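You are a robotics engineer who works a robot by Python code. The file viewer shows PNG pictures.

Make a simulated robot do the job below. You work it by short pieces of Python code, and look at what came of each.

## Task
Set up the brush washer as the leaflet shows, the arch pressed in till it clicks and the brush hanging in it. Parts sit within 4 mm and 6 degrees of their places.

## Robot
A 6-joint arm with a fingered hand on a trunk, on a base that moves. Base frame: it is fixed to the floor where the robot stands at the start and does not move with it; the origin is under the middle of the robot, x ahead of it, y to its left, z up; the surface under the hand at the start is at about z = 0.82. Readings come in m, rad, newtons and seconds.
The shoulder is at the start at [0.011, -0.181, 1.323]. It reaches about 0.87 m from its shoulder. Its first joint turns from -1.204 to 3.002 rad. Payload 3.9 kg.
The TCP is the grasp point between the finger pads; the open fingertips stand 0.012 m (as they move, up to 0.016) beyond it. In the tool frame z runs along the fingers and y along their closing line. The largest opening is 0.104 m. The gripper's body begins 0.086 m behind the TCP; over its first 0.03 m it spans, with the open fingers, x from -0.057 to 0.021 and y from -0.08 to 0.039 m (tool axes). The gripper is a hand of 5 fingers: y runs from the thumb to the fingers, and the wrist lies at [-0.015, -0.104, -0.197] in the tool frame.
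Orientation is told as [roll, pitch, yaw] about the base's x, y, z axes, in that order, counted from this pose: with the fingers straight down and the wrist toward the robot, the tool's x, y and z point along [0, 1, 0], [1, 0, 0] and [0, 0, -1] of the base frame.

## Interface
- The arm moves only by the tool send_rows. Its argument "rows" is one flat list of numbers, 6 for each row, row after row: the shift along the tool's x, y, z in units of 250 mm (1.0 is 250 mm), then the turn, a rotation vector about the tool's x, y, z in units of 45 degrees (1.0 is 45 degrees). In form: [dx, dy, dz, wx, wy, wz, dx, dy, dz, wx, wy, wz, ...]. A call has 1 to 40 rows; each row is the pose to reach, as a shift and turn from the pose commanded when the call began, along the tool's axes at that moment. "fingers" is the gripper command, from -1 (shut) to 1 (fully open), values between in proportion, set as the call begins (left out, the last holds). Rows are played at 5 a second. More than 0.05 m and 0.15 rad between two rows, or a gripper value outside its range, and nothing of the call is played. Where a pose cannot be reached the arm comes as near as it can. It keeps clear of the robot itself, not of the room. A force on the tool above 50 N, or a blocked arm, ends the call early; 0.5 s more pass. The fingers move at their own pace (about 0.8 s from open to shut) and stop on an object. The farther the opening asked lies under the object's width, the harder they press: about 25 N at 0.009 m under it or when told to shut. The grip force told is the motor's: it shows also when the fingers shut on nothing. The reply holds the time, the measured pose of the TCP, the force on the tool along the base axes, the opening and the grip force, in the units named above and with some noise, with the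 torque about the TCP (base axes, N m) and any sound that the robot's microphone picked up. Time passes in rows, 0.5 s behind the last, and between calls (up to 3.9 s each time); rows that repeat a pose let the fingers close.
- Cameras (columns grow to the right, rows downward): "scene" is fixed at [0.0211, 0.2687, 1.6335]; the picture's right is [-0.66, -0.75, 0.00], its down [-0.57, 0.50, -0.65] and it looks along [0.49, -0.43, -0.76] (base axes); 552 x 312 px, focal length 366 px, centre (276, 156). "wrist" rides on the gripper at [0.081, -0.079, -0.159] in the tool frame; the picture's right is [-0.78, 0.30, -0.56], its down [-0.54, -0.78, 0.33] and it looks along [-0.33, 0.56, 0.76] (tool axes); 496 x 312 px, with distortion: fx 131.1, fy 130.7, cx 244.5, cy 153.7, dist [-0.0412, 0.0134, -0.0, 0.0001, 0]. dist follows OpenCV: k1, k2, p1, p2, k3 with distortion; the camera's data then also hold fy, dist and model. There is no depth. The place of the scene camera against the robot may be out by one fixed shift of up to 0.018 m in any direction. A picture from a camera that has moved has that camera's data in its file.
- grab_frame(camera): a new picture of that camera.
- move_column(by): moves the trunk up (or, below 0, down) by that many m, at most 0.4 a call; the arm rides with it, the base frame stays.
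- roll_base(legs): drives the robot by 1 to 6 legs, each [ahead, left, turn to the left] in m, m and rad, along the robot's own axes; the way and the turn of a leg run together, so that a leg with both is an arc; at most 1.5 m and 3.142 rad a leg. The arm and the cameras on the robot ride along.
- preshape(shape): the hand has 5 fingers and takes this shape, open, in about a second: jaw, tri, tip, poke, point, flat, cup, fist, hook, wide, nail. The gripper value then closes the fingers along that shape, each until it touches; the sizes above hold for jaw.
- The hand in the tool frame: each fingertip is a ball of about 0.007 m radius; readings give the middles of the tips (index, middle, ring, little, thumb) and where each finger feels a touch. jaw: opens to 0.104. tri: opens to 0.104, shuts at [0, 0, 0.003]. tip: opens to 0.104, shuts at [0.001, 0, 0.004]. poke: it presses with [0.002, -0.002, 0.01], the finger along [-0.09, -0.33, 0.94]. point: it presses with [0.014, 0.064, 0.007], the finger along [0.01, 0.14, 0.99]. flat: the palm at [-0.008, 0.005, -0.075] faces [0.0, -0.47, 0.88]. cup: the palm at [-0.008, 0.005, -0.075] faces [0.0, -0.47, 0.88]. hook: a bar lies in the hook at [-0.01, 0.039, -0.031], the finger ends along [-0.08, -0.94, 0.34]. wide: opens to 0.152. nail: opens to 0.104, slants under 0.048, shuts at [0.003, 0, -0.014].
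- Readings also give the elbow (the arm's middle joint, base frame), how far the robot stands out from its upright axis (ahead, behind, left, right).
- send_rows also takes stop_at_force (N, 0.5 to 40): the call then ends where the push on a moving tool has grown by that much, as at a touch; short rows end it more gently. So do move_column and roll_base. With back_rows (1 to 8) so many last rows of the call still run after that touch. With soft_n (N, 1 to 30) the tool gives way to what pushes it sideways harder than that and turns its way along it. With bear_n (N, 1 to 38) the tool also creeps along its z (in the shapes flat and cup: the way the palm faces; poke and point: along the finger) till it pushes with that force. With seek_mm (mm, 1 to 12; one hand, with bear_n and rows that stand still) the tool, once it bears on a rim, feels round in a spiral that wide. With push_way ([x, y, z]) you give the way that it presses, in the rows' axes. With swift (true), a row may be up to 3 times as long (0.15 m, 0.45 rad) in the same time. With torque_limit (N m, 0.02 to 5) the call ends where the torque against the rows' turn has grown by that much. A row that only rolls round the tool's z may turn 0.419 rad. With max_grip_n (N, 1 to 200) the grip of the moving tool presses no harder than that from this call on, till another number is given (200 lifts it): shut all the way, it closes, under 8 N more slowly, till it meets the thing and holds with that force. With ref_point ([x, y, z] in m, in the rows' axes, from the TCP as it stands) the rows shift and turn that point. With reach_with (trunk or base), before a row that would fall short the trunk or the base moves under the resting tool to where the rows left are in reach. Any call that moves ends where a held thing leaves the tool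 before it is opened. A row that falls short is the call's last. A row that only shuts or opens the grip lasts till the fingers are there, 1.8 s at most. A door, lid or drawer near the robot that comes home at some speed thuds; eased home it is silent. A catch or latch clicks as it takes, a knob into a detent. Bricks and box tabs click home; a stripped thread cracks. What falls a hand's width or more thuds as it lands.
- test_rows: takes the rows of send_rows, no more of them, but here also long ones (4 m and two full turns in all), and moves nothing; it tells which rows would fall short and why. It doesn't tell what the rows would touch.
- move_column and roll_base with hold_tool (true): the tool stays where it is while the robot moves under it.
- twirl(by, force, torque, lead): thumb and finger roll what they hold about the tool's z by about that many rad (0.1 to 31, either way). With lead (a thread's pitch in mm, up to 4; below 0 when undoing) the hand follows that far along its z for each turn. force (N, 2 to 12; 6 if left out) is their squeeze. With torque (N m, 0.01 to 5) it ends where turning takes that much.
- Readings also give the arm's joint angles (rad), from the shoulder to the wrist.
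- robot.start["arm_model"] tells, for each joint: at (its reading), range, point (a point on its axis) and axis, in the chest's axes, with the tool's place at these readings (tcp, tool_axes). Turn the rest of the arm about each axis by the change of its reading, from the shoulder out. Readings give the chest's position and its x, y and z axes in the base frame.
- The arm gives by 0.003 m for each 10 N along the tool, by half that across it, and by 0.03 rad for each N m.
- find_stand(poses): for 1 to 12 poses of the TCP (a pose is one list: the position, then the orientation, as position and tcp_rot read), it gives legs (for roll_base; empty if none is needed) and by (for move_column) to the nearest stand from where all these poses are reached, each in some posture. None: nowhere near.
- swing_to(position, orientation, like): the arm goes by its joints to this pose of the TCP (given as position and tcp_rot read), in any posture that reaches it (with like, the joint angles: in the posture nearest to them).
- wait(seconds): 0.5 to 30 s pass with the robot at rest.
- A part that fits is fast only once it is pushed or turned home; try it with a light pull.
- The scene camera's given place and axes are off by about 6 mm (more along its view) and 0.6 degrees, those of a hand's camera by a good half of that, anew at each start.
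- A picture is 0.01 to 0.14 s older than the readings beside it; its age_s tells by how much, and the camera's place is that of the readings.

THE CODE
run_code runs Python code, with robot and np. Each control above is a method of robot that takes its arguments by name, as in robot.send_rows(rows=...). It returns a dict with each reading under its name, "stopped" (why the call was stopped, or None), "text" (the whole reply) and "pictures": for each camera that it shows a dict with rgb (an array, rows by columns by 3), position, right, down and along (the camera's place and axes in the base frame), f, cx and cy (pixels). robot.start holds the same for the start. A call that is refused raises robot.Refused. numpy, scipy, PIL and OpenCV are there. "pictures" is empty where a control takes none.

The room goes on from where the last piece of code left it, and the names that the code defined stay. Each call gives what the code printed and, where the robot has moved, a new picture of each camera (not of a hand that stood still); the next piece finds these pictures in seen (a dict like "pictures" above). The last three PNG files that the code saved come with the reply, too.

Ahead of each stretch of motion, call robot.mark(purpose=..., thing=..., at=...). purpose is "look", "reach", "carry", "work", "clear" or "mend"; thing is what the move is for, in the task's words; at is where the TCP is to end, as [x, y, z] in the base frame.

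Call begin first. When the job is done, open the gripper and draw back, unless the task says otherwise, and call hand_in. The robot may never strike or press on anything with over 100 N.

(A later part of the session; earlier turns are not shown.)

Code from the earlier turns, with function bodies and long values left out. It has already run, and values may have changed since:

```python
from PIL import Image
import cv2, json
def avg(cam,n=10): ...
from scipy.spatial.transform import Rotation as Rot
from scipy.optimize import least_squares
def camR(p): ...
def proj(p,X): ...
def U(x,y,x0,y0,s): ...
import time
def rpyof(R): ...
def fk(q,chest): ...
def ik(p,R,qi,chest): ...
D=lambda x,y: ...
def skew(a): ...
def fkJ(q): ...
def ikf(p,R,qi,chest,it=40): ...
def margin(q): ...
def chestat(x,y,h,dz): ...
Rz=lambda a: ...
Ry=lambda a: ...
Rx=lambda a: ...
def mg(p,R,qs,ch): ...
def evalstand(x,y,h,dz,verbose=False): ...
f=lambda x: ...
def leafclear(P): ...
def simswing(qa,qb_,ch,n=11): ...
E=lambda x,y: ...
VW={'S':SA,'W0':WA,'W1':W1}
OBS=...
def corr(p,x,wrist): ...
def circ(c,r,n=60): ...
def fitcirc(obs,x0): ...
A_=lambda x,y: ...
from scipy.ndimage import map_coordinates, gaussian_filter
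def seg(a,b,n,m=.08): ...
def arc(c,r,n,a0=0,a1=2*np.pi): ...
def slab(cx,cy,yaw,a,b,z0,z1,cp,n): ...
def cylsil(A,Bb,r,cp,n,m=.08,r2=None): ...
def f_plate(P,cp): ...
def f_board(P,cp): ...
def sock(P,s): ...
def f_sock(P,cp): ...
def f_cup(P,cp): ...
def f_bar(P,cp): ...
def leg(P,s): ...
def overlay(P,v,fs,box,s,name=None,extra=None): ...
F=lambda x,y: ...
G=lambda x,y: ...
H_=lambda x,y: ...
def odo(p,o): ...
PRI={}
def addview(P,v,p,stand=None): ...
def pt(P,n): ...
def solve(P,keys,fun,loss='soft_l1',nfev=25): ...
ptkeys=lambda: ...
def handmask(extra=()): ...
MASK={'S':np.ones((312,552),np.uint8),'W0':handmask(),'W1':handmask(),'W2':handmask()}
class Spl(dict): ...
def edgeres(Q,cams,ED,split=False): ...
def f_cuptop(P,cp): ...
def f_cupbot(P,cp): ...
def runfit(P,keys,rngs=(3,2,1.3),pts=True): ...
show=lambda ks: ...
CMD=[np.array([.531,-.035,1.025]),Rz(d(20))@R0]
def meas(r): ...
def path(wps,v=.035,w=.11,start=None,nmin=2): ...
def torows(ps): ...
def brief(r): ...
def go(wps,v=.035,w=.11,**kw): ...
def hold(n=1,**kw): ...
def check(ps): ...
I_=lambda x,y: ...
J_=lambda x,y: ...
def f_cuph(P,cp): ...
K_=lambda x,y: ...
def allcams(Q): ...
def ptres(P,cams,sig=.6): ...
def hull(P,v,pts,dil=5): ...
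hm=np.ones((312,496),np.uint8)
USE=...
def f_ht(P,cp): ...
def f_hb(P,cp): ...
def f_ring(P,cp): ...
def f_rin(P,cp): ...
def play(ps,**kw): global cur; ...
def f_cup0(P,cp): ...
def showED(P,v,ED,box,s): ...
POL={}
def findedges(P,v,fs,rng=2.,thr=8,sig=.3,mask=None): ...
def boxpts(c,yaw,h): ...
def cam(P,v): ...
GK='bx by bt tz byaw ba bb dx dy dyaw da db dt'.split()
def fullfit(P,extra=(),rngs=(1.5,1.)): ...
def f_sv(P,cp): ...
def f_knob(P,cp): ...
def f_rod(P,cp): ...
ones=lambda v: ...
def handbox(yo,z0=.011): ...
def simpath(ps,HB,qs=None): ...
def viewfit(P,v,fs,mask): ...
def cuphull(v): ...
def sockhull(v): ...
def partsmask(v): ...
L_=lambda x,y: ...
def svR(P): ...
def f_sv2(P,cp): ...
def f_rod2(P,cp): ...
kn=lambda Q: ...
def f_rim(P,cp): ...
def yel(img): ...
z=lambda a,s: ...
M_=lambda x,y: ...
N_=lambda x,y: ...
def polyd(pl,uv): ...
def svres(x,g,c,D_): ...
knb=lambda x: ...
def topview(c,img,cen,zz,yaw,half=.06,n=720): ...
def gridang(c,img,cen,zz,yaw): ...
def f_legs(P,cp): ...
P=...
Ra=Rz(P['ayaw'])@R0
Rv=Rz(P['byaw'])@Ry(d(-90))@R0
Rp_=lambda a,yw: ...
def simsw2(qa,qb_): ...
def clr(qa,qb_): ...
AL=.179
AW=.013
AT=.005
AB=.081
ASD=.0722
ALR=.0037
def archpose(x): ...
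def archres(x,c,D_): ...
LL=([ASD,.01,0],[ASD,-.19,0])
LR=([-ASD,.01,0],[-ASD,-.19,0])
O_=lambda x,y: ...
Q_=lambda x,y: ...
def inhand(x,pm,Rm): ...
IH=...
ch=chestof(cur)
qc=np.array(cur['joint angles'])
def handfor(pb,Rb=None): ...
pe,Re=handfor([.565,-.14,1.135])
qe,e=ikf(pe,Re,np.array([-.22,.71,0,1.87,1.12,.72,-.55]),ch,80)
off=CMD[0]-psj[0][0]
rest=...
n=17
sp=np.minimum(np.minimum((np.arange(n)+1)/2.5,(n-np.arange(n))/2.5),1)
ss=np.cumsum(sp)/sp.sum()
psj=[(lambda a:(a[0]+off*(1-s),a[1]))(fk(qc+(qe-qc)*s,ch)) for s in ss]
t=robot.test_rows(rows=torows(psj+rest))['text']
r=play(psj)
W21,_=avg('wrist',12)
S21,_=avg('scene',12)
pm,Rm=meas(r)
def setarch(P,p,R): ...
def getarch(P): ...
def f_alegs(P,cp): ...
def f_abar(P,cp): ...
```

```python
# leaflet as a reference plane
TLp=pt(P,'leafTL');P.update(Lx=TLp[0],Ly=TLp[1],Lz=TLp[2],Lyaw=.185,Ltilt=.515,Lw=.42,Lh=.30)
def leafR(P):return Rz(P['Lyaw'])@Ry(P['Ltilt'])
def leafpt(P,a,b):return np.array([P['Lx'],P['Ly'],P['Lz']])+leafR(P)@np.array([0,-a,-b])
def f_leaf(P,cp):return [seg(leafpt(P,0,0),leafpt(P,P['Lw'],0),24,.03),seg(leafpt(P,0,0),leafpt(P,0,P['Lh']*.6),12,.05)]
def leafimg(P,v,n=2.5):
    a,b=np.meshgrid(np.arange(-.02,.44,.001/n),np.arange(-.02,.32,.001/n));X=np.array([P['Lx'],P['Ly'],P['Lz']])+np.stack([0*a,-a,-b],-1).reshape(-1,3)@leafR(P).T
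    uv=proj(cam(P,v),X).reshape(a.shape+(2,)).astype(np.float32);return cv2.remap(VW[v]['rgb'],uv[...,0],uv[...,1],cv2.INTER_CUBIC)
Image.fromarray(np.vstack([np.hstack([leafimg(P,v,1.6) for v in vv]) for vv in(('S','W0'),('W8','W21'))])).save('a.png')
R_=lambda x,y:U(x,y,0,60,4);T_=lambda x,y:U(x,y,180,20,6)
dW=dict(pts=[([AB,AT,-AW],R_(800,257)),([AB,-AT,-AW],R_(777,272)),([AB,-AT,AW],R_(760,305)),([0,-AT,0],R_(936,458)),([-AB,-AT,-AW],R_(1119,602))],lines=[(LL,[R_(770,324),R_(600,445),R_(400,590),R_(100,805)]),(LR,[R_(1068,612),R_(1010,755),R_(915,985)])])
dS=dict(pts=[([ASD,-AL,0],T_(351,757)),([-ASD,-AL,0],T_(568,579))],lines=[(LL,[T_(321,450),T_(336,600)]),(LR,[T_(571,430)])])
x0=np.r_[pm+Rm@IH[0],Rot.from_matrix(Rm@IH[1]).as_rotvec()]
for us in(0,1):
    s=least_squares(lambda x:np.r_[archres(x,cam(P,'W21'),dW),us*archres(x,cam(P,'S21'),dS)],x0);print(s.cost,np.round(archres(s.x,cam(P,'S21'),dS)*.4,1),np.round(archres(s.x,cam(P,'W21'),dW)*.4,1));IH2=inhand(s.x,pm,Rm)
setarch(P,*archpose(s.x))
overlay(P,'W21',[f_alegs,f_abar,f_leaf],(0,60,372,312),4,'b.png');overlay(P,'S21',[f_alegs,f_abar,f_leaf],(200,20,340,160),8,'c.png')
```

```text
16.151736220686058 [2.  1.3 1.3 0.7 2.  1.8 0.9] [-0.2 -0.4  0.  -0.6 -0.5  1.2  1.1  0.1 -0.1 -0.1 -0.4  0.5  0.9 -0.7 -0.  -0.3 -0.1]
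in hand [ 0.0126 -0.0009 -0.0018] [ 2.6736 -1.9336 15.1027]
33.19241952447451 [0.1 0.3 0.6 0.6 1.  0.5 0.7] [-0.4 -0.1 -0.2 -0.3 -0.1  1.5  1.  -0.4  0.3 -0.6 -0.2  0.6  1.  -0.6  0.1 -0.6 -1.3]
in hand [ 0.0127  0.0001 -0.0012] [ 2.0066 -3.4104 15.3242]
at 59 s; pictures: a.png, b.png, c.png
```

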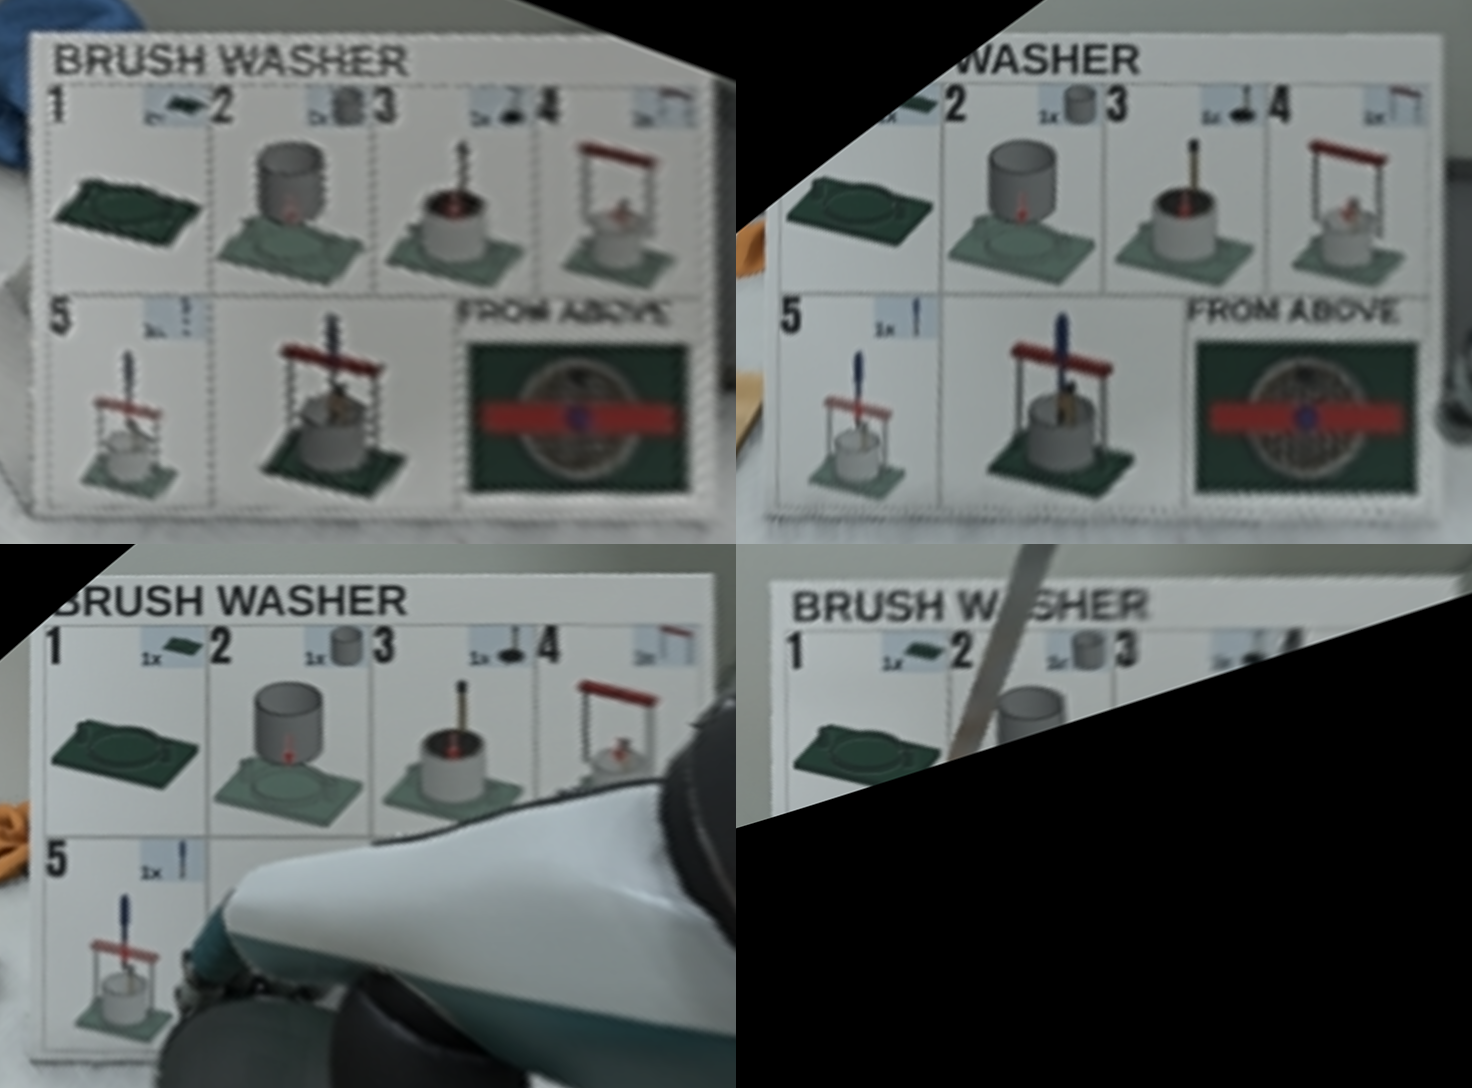

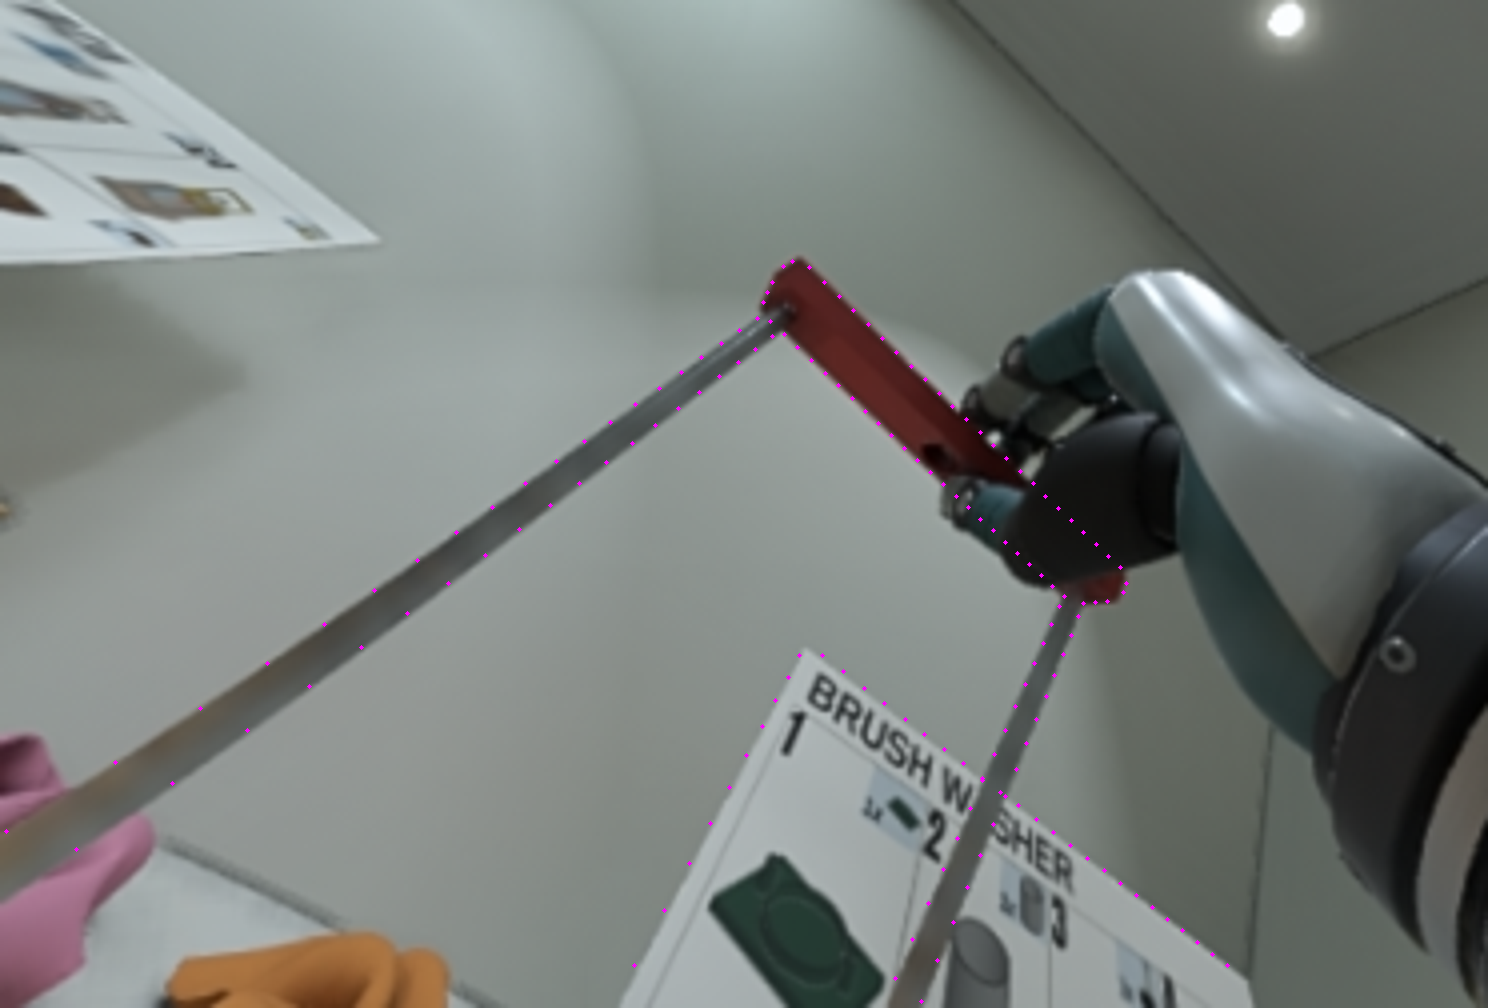

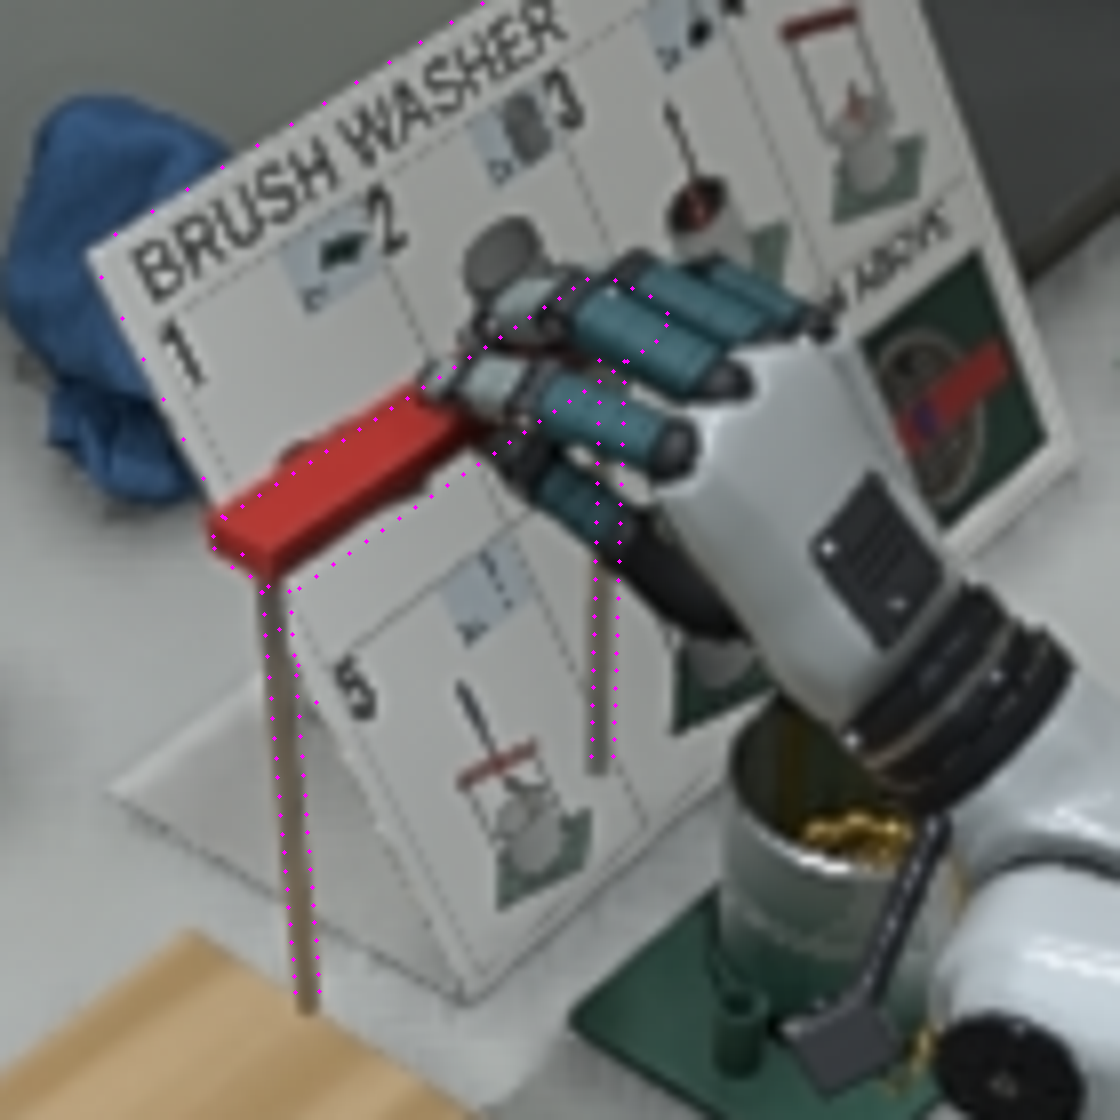

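```python
IH=IH2
ps=path([handfor([.545,-.25,1.135]),handfor([P['bx'],P['by'],1.11]),handfor([P['bx'],P['by'],1.066])],v=.03)
print([np.round((p+R@(IH[0]+IH[1]@[-ASD,-AL,0])),3).tolist() for p,R in ps])
t=robot.test_rows(rows=torows(ps+path([handfor([P['bx'],P['by'],1.008])],start=ps[-1])))['text'];print(t);assert t.startswith('every')
r=play(ps+[ps[-1]])
W22,_=avg('wrist',14);S22,_=avg('scene',14);addview(P,'W22',W22);VW['S22']=S22;r22=r
pm,Rm=meas(r);print(pm-CMD[0],Rot.from_matrix(Rm@CMD[1].T).as_rotvec())
A21={k:P[k] for k in['A%d'%i for i in range(6)]}
setarch(P,pm+Rm@IH[0],Rm@IH[1])
overlay(P,'W22',[f_alegs,f_abar,f_rim,f_knob,f_leaf],(0,60,372,312),4,'a.png');overlay(P,'S22',[f_alegs,f_abar,f_sock],(255,30,385,175),8,'b.png')
```

```text
[[0.572, -0.22, 0.953], [0.569, -0.245, 0.954], [0.564, -0.274, 0.955], [0.559, -0.302, 0.956], [0.553, -0.33, 0.955], [0.547, -0.36, 0.942], [0.545, -0.369, 0.923], [0.545, -0.369, 0.901], [0.545, -0.369, 0.887]]
every row is in reach
fingertips at the last pose, as now bent (base frame): [[0.54, -0.298, 1.016], [0.542, -0.317, 1.02], [0.542, -0.334, 1.02], [0.533, -0.35, 1.026], [0.54, -0.309, 0.999]]
{'stopped': None, 't': 61.8, 'position': [0.5389, -0.3082, 1.07], 'tcp_rot': [-1.667, -1.302, 1.87], 'wrist_force': [-0.6, -0.5, -1.3], 'ft_torque': [-0.03, -0.02, 0.03], 'grip_width': 0.0042, 'grasp_force': 24.7, 'joint angles': [-0.26, 0.855, 0.0, 1.23, 0.618, 1.18, 0.04]}
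fingertips: [[0.008, 0.0076, 0.0041], [-0.0105, 0.0069, 0.0039], [-0.0268, 0.0021, -0.001], [-0.0419, 0.0063, -0.0129], [0.0023, -0.0118, 0.0023]]
touch: [[0.0091, 0.0093, 0.005], [-0.009, 0.0024, 0.003], [-0.026, -0.0025, -0.0017], -, [0.0001, -0.007, 0.0017]]
joints allow a turn about the tool's z of: [2.094, -1.222]
[0.0009 0.0006 0.0007] [0.0005 0.0013 0.0002]
at 62 s; pictures: scene, wrist, a.png, b.png
```

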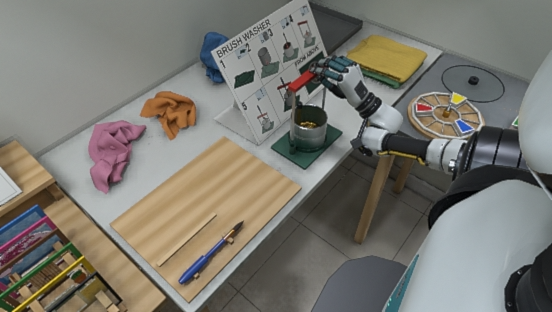

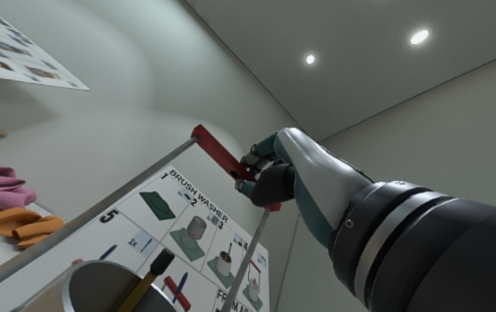

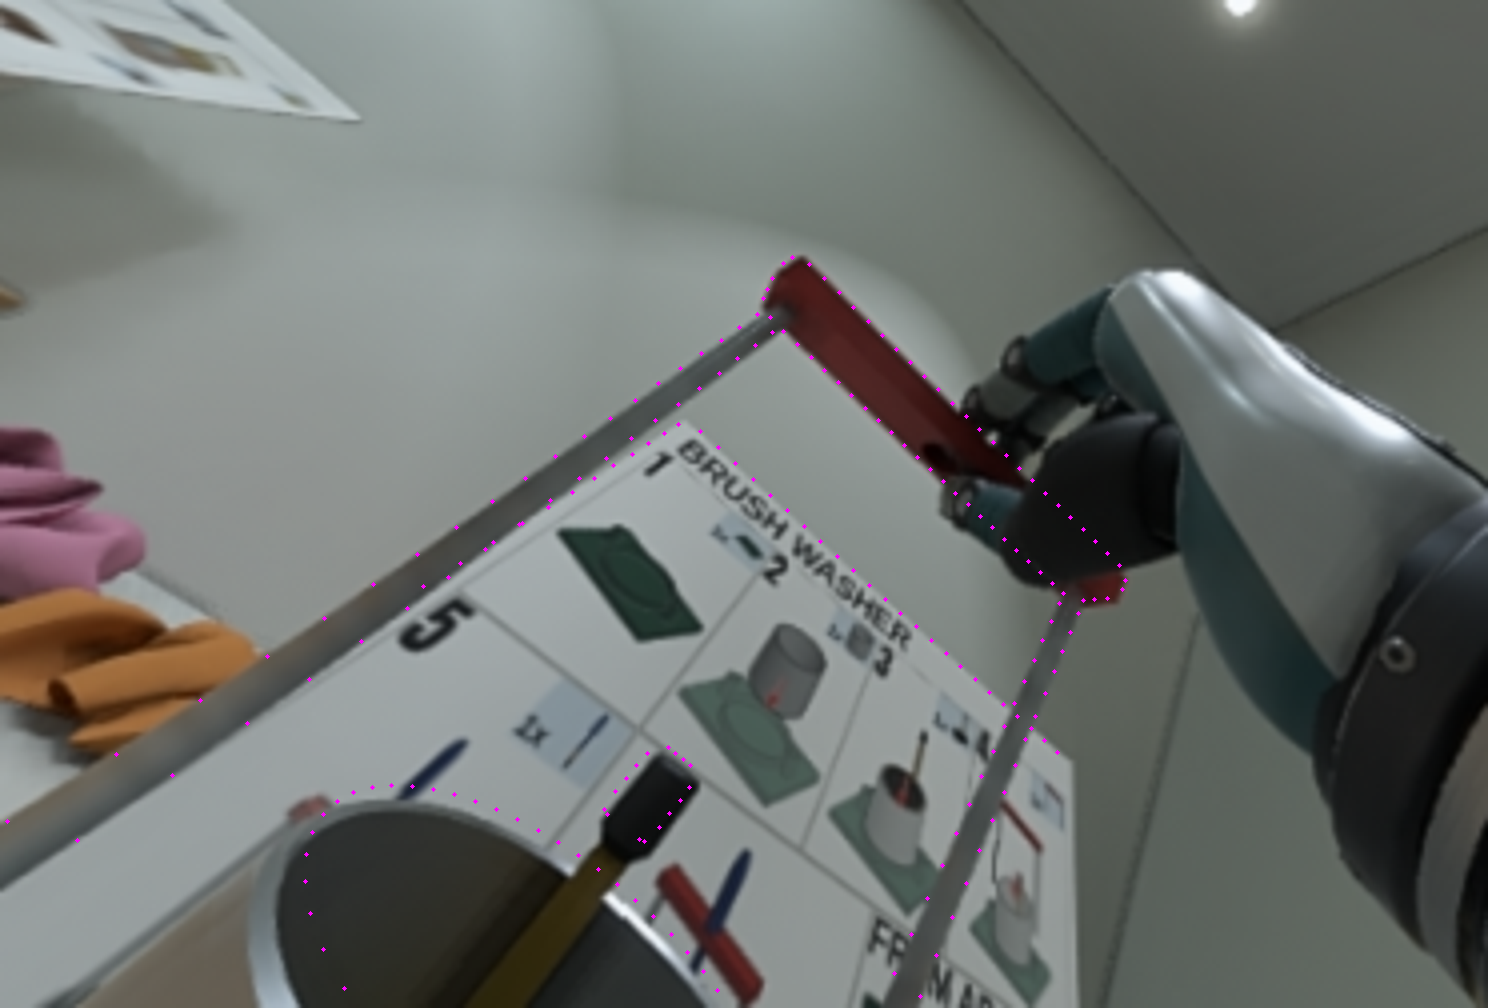

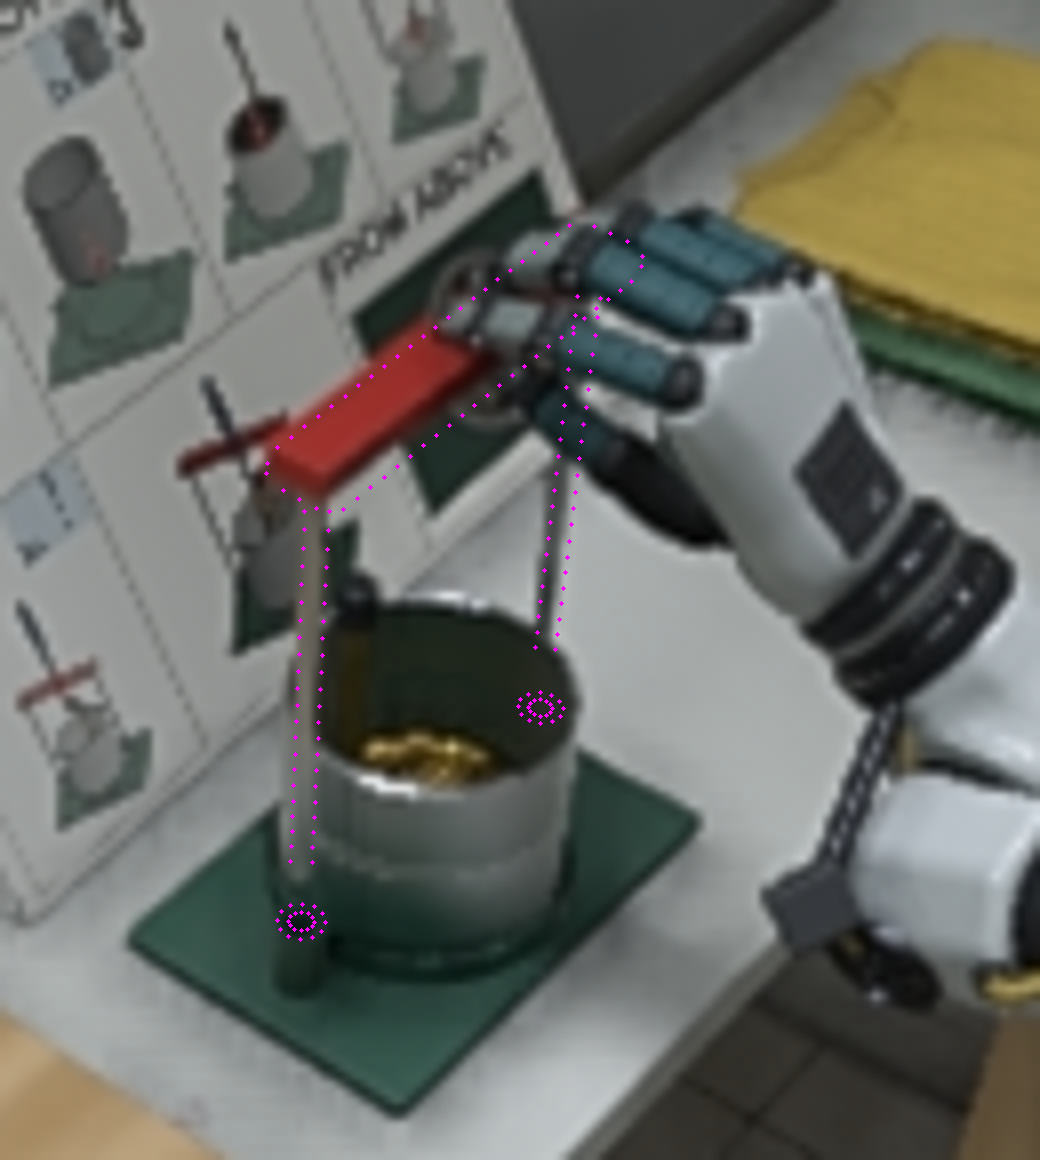

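```python
PC=np.array([(80,60),(165,60),(245,60),(385,60),(62,105),(180,105),(225,105),(345,105),(385,105),(510,110),(545,105),(85,205),(175,220),(290,160),(300,265),(462,160),(455,205),(480,270),(620,155),(620,265),(62,318),(175,320),(128,395),(130,475),(335,355),(335,470),(490,312),(620,312),(480,352),(680,352),(480,482),(680,482),(580,418)])/1600-.02
def patch(P,v,c,ab,h,st_=.0005):
    t=np.arange(-h,h+1e-9,st_);a,b=np.meshgrid(ab[0]+t,ab[1]+t);X=np.array([P['Lx'],P['Ly'],P['Lz']])+np.stack([0*a,-a,-b],-1).reshape(-1,3)@leafR(P).T
    cc=(X-c['position'])@camR(c)
    if (cc[:,2]<.02).any() or (np.hypot(cc[:,0],cc[:,1])>2.3*cc[:,2]).any():return None,0
    uv=proj(c,X).reshape(a.shape+(2,)).astype(np.float32);Hh,Ww=VW[v]['rgb'].shape[:2]
    k=int((h-.016)/st_);u2=uv[k:len(t)-k,k:len(t)-k]
    if u2.min()<1 or u2[...,0].max()>Ww-2 or u2[...,1].max()>Hh-2:return None,0
    J=np.stack([uv[0,-1]-uv[0,0],uv[-1,0]-uv[0,0]])/(2000*h)
    return cv2.remap(VW[v]['rgb'].astype(np.float32).mean(2),uv[...,0],uv[...,1],cv2.INTER_CUBIC,borderMode=cv2.BORDER_REPLICATE),np.linalg.svd(J)[1][-1]
def match(ref,big):
    m=cv2.matchTemplate(gaussian_filter(big,2),gaussian_filter(ref,2),cv2.TM_CCOEFF_NORMED);y,x=np.unravel_index(m.argmax(),m.shape)
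    if min(x,y)==0 or max(x,y)==len(m)-1:return None,0
    dx=.5*(m[y,x-1]-m[y,x+1])/(m[y,x-1]-2*m[y,x]+m[y,x+1]);dy=.5*(m[y-1,x]-m[y+1,x])/(m[y-1,x]-2*m[y,x]+m[y+1,x]);c0=(len(m)-1)/2
    return np.array([x+dx-c0,y+dy-c0])*.0005,m[y,x]
LOBS={};LREF={}
def leafmatch(P,views,new=False):
    cs={v:cam(P,v) for v in views}
    for i,ab in enumerate(PC):
        if i not in LREF:
            ref,_=patch(P,'S',cam(P,'S'),ab,.016);best=(0,ref)
            if ref is None:continue
            for v in views:
                big,res_=patch(P,v,cs[v],ab,.024)
                if big is None or v[0]=='S':continue
                sh,q=match(ref,big)
                if q>.85 and res_>best[0]:best=(res_,patch(P,v,cs[v],ab+sh,.016)[0])
            LREF[i]=best[1] if best[1] is not None else ref;P['La%d'%i],P['Lb%d'%i]=ab
        for v in views:
            big,res_=patch(P,v,cs[v],ab,.024)
            if big is None or res_<.16:continue
            sh,q=match(LREF[i],big)
            if q>.9:LOBS.setdefault(v,{})[i]=proj(cs[v],leafpt(P,*(ab+sh)))[0]
LV=['S','W0','W1','W2','W3','W4','W5','W7','W8','W10','W11','W12','W13','W14','W15','W16','W20','W21','W22']
leafmatch(P,LV)
print({v:len(o) for v,o in LOBS.items()})
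def leafres(Q,cs,sig=.25):
    o=[];R=leafR(Q);t=np.array([Q['Lx'],Q['Ly'],Q['Lz']])
    for v,ob in LOBS.items():
        if v in cs:o.append(((proj(cs[v],t+np.array([[0,-Q['La%d'%i],-Q['Lb%d'%i]] for i in ob])@R.T)-np.array(list(ob.values())))/sig).ravel())
    return np.concatenate(o) if o else np.zeros(0)
for v in LOBS:print(v,np.round(leafres(P,{v:cam(P,v)}).reshape(-1,2).mean(0)*.25,2),end='; ')
```

```text
{'S': 32, 'W1': 11, 'W3': 7, 'W4': 8, 'W5': 12, 'W7': 21, 'W10': 16, 'W11': 2, 'W12': 2, 'W13': 4, 'W15': 9, 'W16': 10, 'W21': 8, 'W22': 19, 'W8': 20, 'W0': 25, 'W20': 7, 'W14': 10, 'W2': 2}
S [ 0. -0.]; W1 [0.67 0.08]; W3 [-0.41  0.14]; W4 [-0.3   0.05]; W5 [-0.28 -0.05]; W7 [-0.38  1.1 ]; W10 [-0.13  0.43]; W11 [-1.36 -0.94]; W12 [-1.86 -0.57]; W13 [-0.89 -0.65]; W15 [0.28 0.87]; W16 [-0.43  2.05]; W21 [-0.44 -0.96]; W22 [0.14 0.17]; W8 [-0.68  1.33]; W0 [1.18 1.1 ]; W20 [-0.46 -0.45]; W14 [0.54 1.31]; W2 [ 0.13 -0.15];
at 62 s; pictures: none, as the robot has not moved
```

```python
class Rec(dict):
    def __init__(s,*a):super().__init__(*a);s.used=set()
    def __getitem__(s,k):s.used.add(k);return super().__getitem__(k)
    def get(s,k,d=None):s.used.add(k);return super().get(k,d)
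def GN(P,keys,blocks,it=4,cau=2.):
    P=dict(P);ki={k:i for i,k in enumerate(keys)};n=len(keys)
    for t in range(it):
        Hh=np.zeros((n,n));g_=np.zeros(n);cost=0
        for f in blocks:
            R_=Rec(P);r0=f(R_);ks=[k for k in R_.used if k in ki]
            if not len(r0) or not ks:continue
            J=np.zeros((len(r0),len(ks)))
            for j,k in enumerate(ks):
                o=P[k];P[k]=o+1e-6;J[:,j]=(f(P)-r0)/1e-6;P[k]=o
            w=1/(1+(r0/cau)**2);ii=[ki[k] for k in ks];Hh[np.ix_(ii,ii)]+=J.T@(J*w[:,None]);g_[ii]+=J.T@(w*r0);cost+=(cau**2*np.log1p((r0/cau)**2)).sum()
        for k in keys:
            m,s_=PRI.get(k,(P[k],.1));Hh[ki[k],ki[k]]+=1/s_**2;g_[ki[k]]+=(P[k]-m)/s_**2
        Cv=np.linalg.inv(Hh);dx=-Cv@g_
        for k in keys:P[k]+=dx[ki[k]]
    return P,cost,dict(zip(keys,np.sqrt(np.diag(Cv)))),(Cv,ki)
P.update(AL=AL,AB=AB,AT=AT,AW=AW,ASD=ASD,alr=.0036)
def ga(P,n):return np.array([P[n+'0'],P[n+'1'],P[n+'2']]),Rot.from_rotvec([P[n+'3'],P[n+'4'],P[n+'5']]).as_matrix()@Rv
def sa(P,n,p,R):P.update(zip([n+str(i) for i in range(6)],np.r_[p,Rot.from_matrix(R@Rv.T).as_rotvec()]))
AF={}
def archf(n):
    if n in AF:return AF[n]
    def legs(P,cp):
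        p,R=ga(P,n);return sum([cylsil(p+R@[s*P['ASD'],-.014,0],p+R@[s*P['ASD'],-.171,0],P['alr'],cp,24,.02) for s in(1,-1)],[])
    def abar(P,cp):
        p,R=ga(P,n);c=R.T@(cp-p);h=np.array([P['AB'],P['AT'],P['AW']]);h0=np.array([AB,AT,AW]);o=[]
        for ax in range(3):
            i,j=[k for k in range(3) if k!=ax]
            for si in(1,-1):
                for sj in(1,-1):
                    a=np.zeros(3);a[i]=si*h[i];a[j]=sj*h[j];b=a.copy();a[ax]=-h[ax];b[ax]=h[ax]
                    pp,tt=seg(p+R@a,p+R@b,(22,2,3)[ax],(.05,.35,.27)[ax])
                    vis=(si*c[i]>h0[i])!=(sj*c[j]>h0[j]);o.append((pp,tt) if vis or isinstance(P,Rec) or FIT[0] else (pp*0+cp,tt))
        return o
    legs.__name__='legs'+n;abar.__name__='abar'+n
    POL[abar.__name__]=([-.7,1,0],lambda P,j,p:(lambda q,R:q+np.outer(np.clip((p-q)@R[:,0],-.07,.07),R[:,0]))(*ga(P,n)))
    AF[n]=(legs,abar);return AF[n]
FIT=[False]
sa(P,'B',*getarch(P));sa(P,'C',*getarch({**P,**A21}))
sa(P,'D',np.array([P['ax'],P['ay'],.842]),Ra)
def f_rimo(P,cp):return [arc([P['hx'],P['hy'],P['hz']],P['cri'],90)]
POL['f_rimo']=POL['f_rim']
for v in VW:
    if v+'_0' in P:
        for i in range(6):PRI[v+'_%d'%i]=(0,(.001 if v!='W1' else .003) if i<3 else .002)
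PRI.update(s0=(0,.012),s1=(0,.012),s2=(0,.012))
hm2=np.ones((312,496),np.uint8);cv2.fillPoly(hm2,[np.int32([[238,160],[248,142],[285,122],[385,175],[496,185],[496,312],[335,312],[322,255],[294,203],[258,209],[232,187],[233,177],[252,177]])],0)
def polymask(v,polys):
    m=ones(v)
    for p in polys:cv2.fillPoly(m,[np.int32(np.round(p))],0)
    return m
MS={'W21':hm2,'W22':hm2,'S21':polymask('S21',[[(249,62),(275,45),(330,60),(350,160),(285,160),(283,100),(268,88),(256,78)]]),'S22':polymask('S22',[[(306,68),(335,50),(385,90),(385,130),(335,100),(320,87),(314,78)],[(286,101),(332,109),(332,165),(286,165)]])}
def edgesets(P,rng):
    E_={}
    def add(v,fs,mask,thr=8,sig=.3):E_.setdefault(v,[]).extend(findedges(P,v,fs,rng,mask=mask,thr=thr,sig=sig))
    for v in USE:add(v,USE[v],MASK[v])
    for v,n in(('W21','C'),('S21','C'),('W22','B'),('S22','B')):add(v,archf(n),MS[v],thr=6)
    for v in('S','W2','W3','W4','W5','W10','W12','W17','W18'):add(v,archf('D')[1:],handmask() if v[0]=='W' else ones(v),sig=.4)
    add('S11',[f_rimo],ones('S11'),sig=.5);add('W10',[f_rimo],hm,sig=.5);add('W16',[f_rimo],handmask(),sig=.5)
    add('W22',[f_rimo],polymask('W22',[[(115,312),(148,268),(158,275),(135,312)]]));add('W22',[f_knob],ones('W22'));add('S17',[f_knob],ones('S17'),sig=.5)
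    return E_
OBS['tipL']={};OBS.pop('tipL')
XP={'S21':[('C',1,T_(351,757)),('C',-1,T_(568,579))]}
for v in VW:
    for n,sg in(('legL',1),('legR',-1)):
        if v in OBS[n]:XP.setdefault(v,[]).append(('D',sg,OBS[n][v]))
def blocks(E_):
    o=[]
    for v in VW:
        def f(Q,v=v):
            FIT[0]=True;cs={v:cam(Q,v)};r_=[leafres(Q,cs)]
            if E_.get(v):r_.append(edgeres(Q,cs,E_[v]))
            if any(v in OBS[n] for n in OBS):r_.append(ptres(Q,cs))
            for n,sg,uv in XP.get(v,[]):
                p,R=ga(Q,n);r_.append((proj(cs[v],p+R@[sg*Q['ASD'],-Q['AL'],0])[0]-uv)/.5)
            FIT[0]=False;return np.concatenate(r_)
        o.append(f)
    return o
KEYS=[k for k in PRI if k not in('hbx','hby','hh','cr')]+ptkeys()+GK+'Lyaw Ltilt Lx Ly Lz hx hy hz cri kx ky kz0 kz1 kr AL AB AT AW ASD alr'.split()+[n+str(i) for n in'BCD' for i in range(6)]+[k+str(i) for i in LREF for k in('La','Lb')]
t0=time.time()
# first the leaflet and points alone, to bring the cameras near
P,c,sd,_=GN(P,KEYS,blocks({v:findedges(P,v,USE[v],1.) for v in USE}),3);print(c,time.time()-t0)
show([k for k in PRI if k[0] in 'swo']+GK)
for v in VW:
    if v+'_0' in P:print(v,np.round([P[v+'_%d'%i]*1000 for i in range(6)],1),end='; ')
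overlay(P,'W22',[*archf('B'),f_rimo,f_knob,f_leaf],(0,100,330,312),4,'a.png');overlay(P,'S22',[*archf('B'),f_sock],(255,30,385,175),8,'b.png')
```

```text
552.3008205147512 7.486152172088623
s0 -0.0071(1.7), w0 -0.0014(0.7), s1 0.0036(1.7), w1 0.0014(0.7), s2 0.0060(2.0), w2 0.0012(0.6), s3 0.0029(1.5), w3 -0.0037(1.0), s4 -0.0025(1.4), w4 0.0000(0.9), s5 0.0016(1.2), w5 0.0003(1.1), o0x 0.0021(1.4), o0y 0.0004(1.6), o0h -0.0012(2.0), bx 0.5345(0.5), by -0.2968(0.7), bt 0.8321(0.8), tz 0.8239(0.8), byaw 0.1400(1.6), ba 0.0646(0.2), bb 0.0947(0.2), dx 0.5384(0.6), dy 0.0558(0.9), dyaw 0.1459(1.4), da 0.1508(0.3), db 0.2011(0.4), dt 0.8270(0.8)
W0 [-0.3  0.1  0.5 -1.   0.5 -0.5]; W1 [ 2.7  4.1 -0.2 -3.1  1.8  1. ]; W2 [-0.   1.8 -0.2  0.  -1.7 -1.1]; W3 [ 0.7  0.3 -0.3  0.6 -1.8 -1.6]; W4 [ 0.1 -1.  -0.5 -0.2  0.9  0.4]; W5 [-0.4 -1.  -0.2 -1.  -1.5 -0.6]; W6 [0. 0. 0. 0. 0. 0.]; W7 [ 0.   0.7 -0.3  1.6 -1.1 -0.5]; W8 [ 1.  -0.4  1.3  1.2  0.1  0.1]; W10 [-1.2  0.2 -0.9  1.1  0.3  1.1]; W11 [-0.2 -1.1  0.4 -1.9  1.4  1.7]; W12 [-0.4  0.6  1.  -2.4  0.5 -1.8]; W13 [ 0.  -0.3 -0.9 -1.6  0.6 -0.4]; W14 [ 0.5  2.8 -0.3  5.7 -0.5  4.2]; W15 [ 0.3 -0.3  0.7  0.5 -0.2 -1.3]; W16 [-0.5 -1.3  0.3 -1.3 -0.6 -1. ]; W17 [0. 0. 0. 0. 0. 0.]; W18 [0. 0. 0. 0. 0. 0.]; W19 [0. 0. 0. 0. 0. 0.]; W20 [ 0.5  0.2 -0.3 -0.4  0.8  0.1]; W21 [-0.3 -0.9 -0.   0.8  0.2  0.3]; W22 [-0.2 -0.7 -0.1  0.7  0.2 -0.2]; code3:15: RuntimeWarning: invalid value encountered in divide
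  x=c[:,0]/c[:,2]; y=c[:,1]/c[:,2]; r2=x*x+y*y
at 62 s; pictures: a.png, b.png
```

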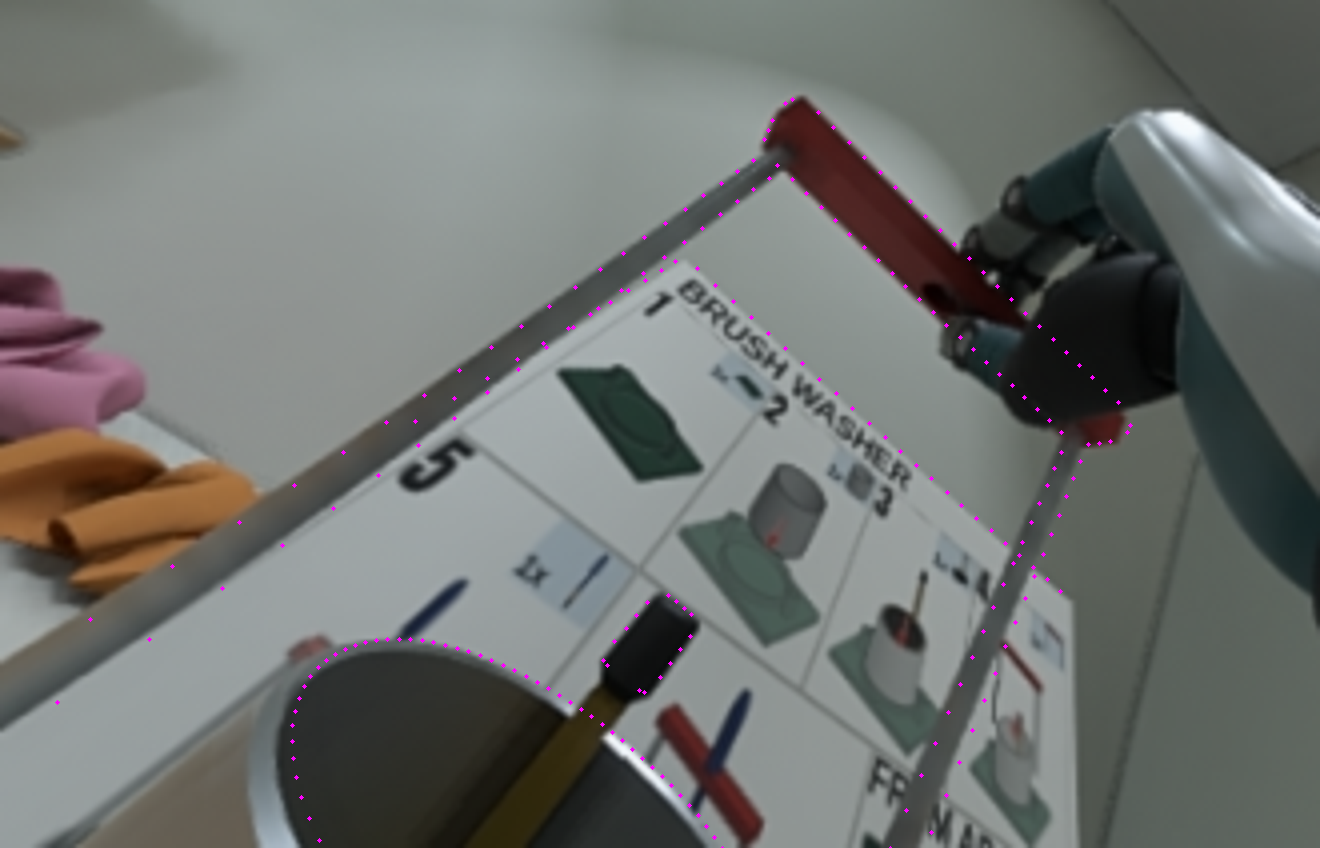

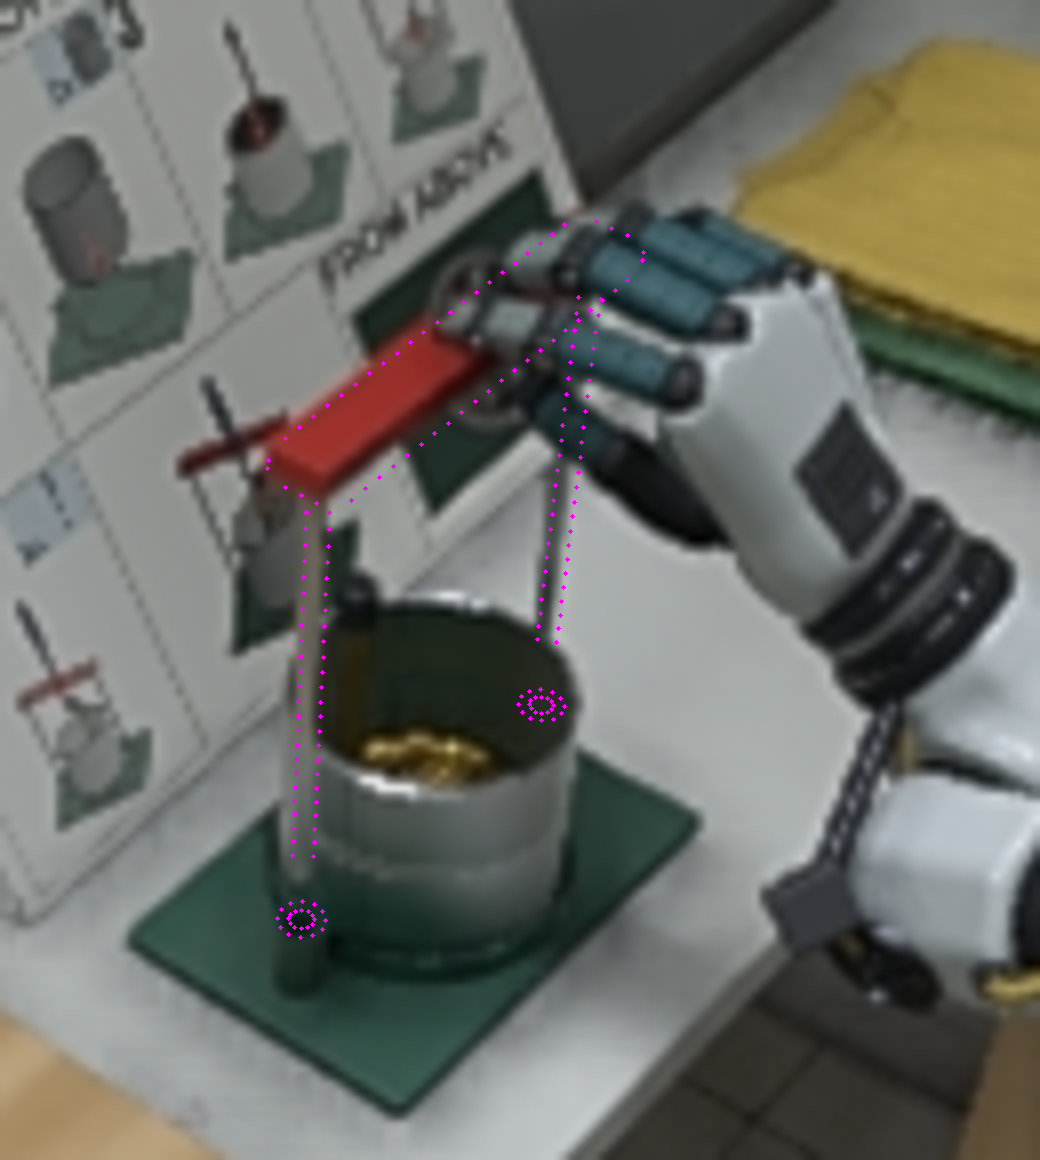

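```python
import warnings;warnings.filterwarnings('ignore')
V_=lambda x,y:U(x,y,0,100,4)
dW22=dict(pts=[([AB,AT,-AW],V_(803,96)),([AB,-AT,-AW],V_(779,111)),([AB,-AT,AW],V_(763,145)),([-AB,-AT,-AW],V_(1119,443))],lines=[(LL,[V_(770,165),V_(560,314),V_(350,465),V_(100,628)]),(LR,[V_(1068,450),V_(1000,612),V_(915,820)])])
for n,v,D_ in(('B','W22',dW22),('C','W21',dW)):
    p,R=ga(P,n);s=least_squares(lambda x:archres(x,cam(P,v),D_),np.r_[p,Rot.from_matrix(R).as_rotvec()]);sa(P,n,*archpose(s.x));print(s.cost)
P.update(hz=.9235)
for rng in(2.5,1.5,1.):
    E_=edgesets(P,rng);P,c,sd,CV=GN(P,KEYS,blocks(E_),3);print(rng,c)
show([k for k in PRI if k[0] in 'swo']+GK);show('hx hy hz cri kx ky kz0 kz1 kr AL AB AT AW ASD alr'.split()+[n+str(i) for n in'BCD' for i in range(6)])
for n,sg in(('sockL',1),('sockR',-1)):
    p,R=ga(P,'B');print(n,pt(P,n),sock(P,sg),'tip',p+R@[sg*P['ASD'],-P['AL'],0])
FIT[0]=True
for v in('W21','S21','W22','S22'):print(v,[(e[1].__name__,e[2],len(x),round(float(np.median(x))*e[6],2),round(float(np.std(x))*e[6],2)) for e,x in zip(E_[v],edgeres(P,{v:cam(P,v)},E_[v],True))])
FIT[0]=False
overlay(P,'W22',[*archf('B'),f_rimo,f_knob],(0,100,330,312),4,'a.png');overlay(P,'S22',[*archf('B'),f_sock],(255,30,385,175),8,'b.png');overlay(P,'S21',[*archf('C')],(200,20,340,160),8,'c.png')
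```

```text
7.376913162161618
16.151736220682245
2.5 1257.6184688003564
1.5 1009.4625862724401
1.0 915.136955500581
s0 -0.0067(1.3), w0 -0.0018(0.6), s1 0.0090(1.3), w1 0.0019(0.6), s2 0.0066(1.6), w2 0.0012(0.6), s3 0.0079(1.1), w3 -0.0026(0.9), s4 -0.0027(1.1), w4 0.0006(0.8), s5 0.0001(0.9), w5 -0.0024(0.9), o0x 0.0029(1.4), o0y 0.0003(1.6), o0h -0.0013(2.0), bx 0.5350(0.5), by -0.2976(0.6), bt 0.8318(0.7), tz 0.8231(0.7), byaw 0.1428(1.3), ba 0.0646(0.1), bb 0.0948(0.2), dx 0.5381(0.5), dy 0.0554(0.8), dyaw 0.1484(1.1), da 0.1510(0.3), db 0.2013(0.3), dt 0.8261(0.7)
hx 0.5348(0.5), hy -0.2972(0.6), hz 0.9241(0.6), cri 0.0493(0.1), kx 0.5692(0.8), ky -0.2918(0.6), kz0 0.9364(0.6), kz1 0.9539(0.6), kr 0.0076(0.1), AL 0.1784(0.4), AB 0.0814(0.2), AT 0.0059(0.1), AW 0.0113(0.1), ASD 0.0719(0.2), alr 0.0038(0.0), B0 0.5379(0.5), B1 -0.2952(0.6), B2 1.0679(0.6), B3 0.0055(1.4), B4 0.0192(2.4), B5 0.0111(3.2), C0 0.5647(0.5), C1 -0.1380(0.7), C2 1.1344(0.6), C3 0.0301(1.4), C4 0.0127(1.9), C5 0.0356(2.5), D0 0.6411(0.6), D1 0.1726(0.9), D2 0.8405(0.7), D3 -0.2333(1.7), D4 1.5689(2.7), D5 0.0051(3.0)
sockL [ 0.5246 -0.2247  0.862 ] [ 0.5247 -0.2261  0.8667] tip [ 0.5234 -0.2231  0.8901]
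sockR [ 0.5451 -0.3676  0.8646] [ 0.5453 -0.3691  0.8667] tip [ 0.5455 -0.3653  0.8889]
W21 [('legsC', 0, 21, -0.01, 0.08), ('legsC', 1, 22, 0.03, 0.1), ('legsC', 2, 16, -0.01, 0.09), ('legsC', 3, 16, -0.01, 0.17), ('abarC', 1, 10, 0.03, 0.07), ('abarC', 2, 10, -0.01, 0.05), ('abarC', 5, 2, -0.04, 0.05), ('abarC', 7, 2, -0.17, 0.01), ('abarC', 9, 3, 0.12, 0.02), ('abarC', 11, 3, 0.2, 0.07)]
S21 [('legsC', 0, 24, 0.01, 0.14), ('legsC', 1, 23, 0.01, 0.2), ('legsC', 2, 11, 0.01, 0.19), ('legsC', 3, 10, -0.05, 0.12), ('abarC', 0, 10, 0.12, 0.34), ('abarC', 3, 9, 0.05, 0.35), ('abarC', 4, 2, -0.07, 0.02), ('abarC', 9, 3, 0.03, 0.17)]
W22 [('legsB', 0, 21, -0.03, 0.1), ('legsB', 1, 22, -0.02, 0.12), ('legsB', 2, 16, 0.04, 0.19), ('legsB', 3, 16, -0.03, 0.23), ('abarB', 1, 10, 0.04, 0.04), ('abarB', 2, 10, -0.04, 0.06), ('abarB', 5, 2, -0.11, 0.06), ('abarB', 7, 2, -0.32, 0.01), ('abarB', 9, 3, -0.03, 0.1), ('abarB', 11, 3, -0.07, 0.16), ('f_rimo', 0, 38, 0.07, 0.21), ('f_knob', 0, 4, -0.06, 0.1), ('f_knob', 1, 4, -0.0, 0.04), ('f_knob', 2, 4, -0.09, 0.17), ('f_knob', 3, 2, -0.15, 0.58), ('f_knob', 4, 2, -0.21, 0.56)]
S22 [('legsB', 0, 3, 0.88, 0.58), ('legsB', 1, 5, 0.39, 0.33), ('legsB', 2, 9, 0.11, 0.14), ('legsB', 3, 9, -0.2, 0.14), ('abarB', 0, 11, 0.19, 0.48), ('abarB', 3, 10, 0.22, 0.15), ('abarB', 4, 2, 0.05, 0.12), ('abarB', 9, 3, 0.05, 0.06)]
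at 62 s; pictures: a.png, b.png, c.png
```

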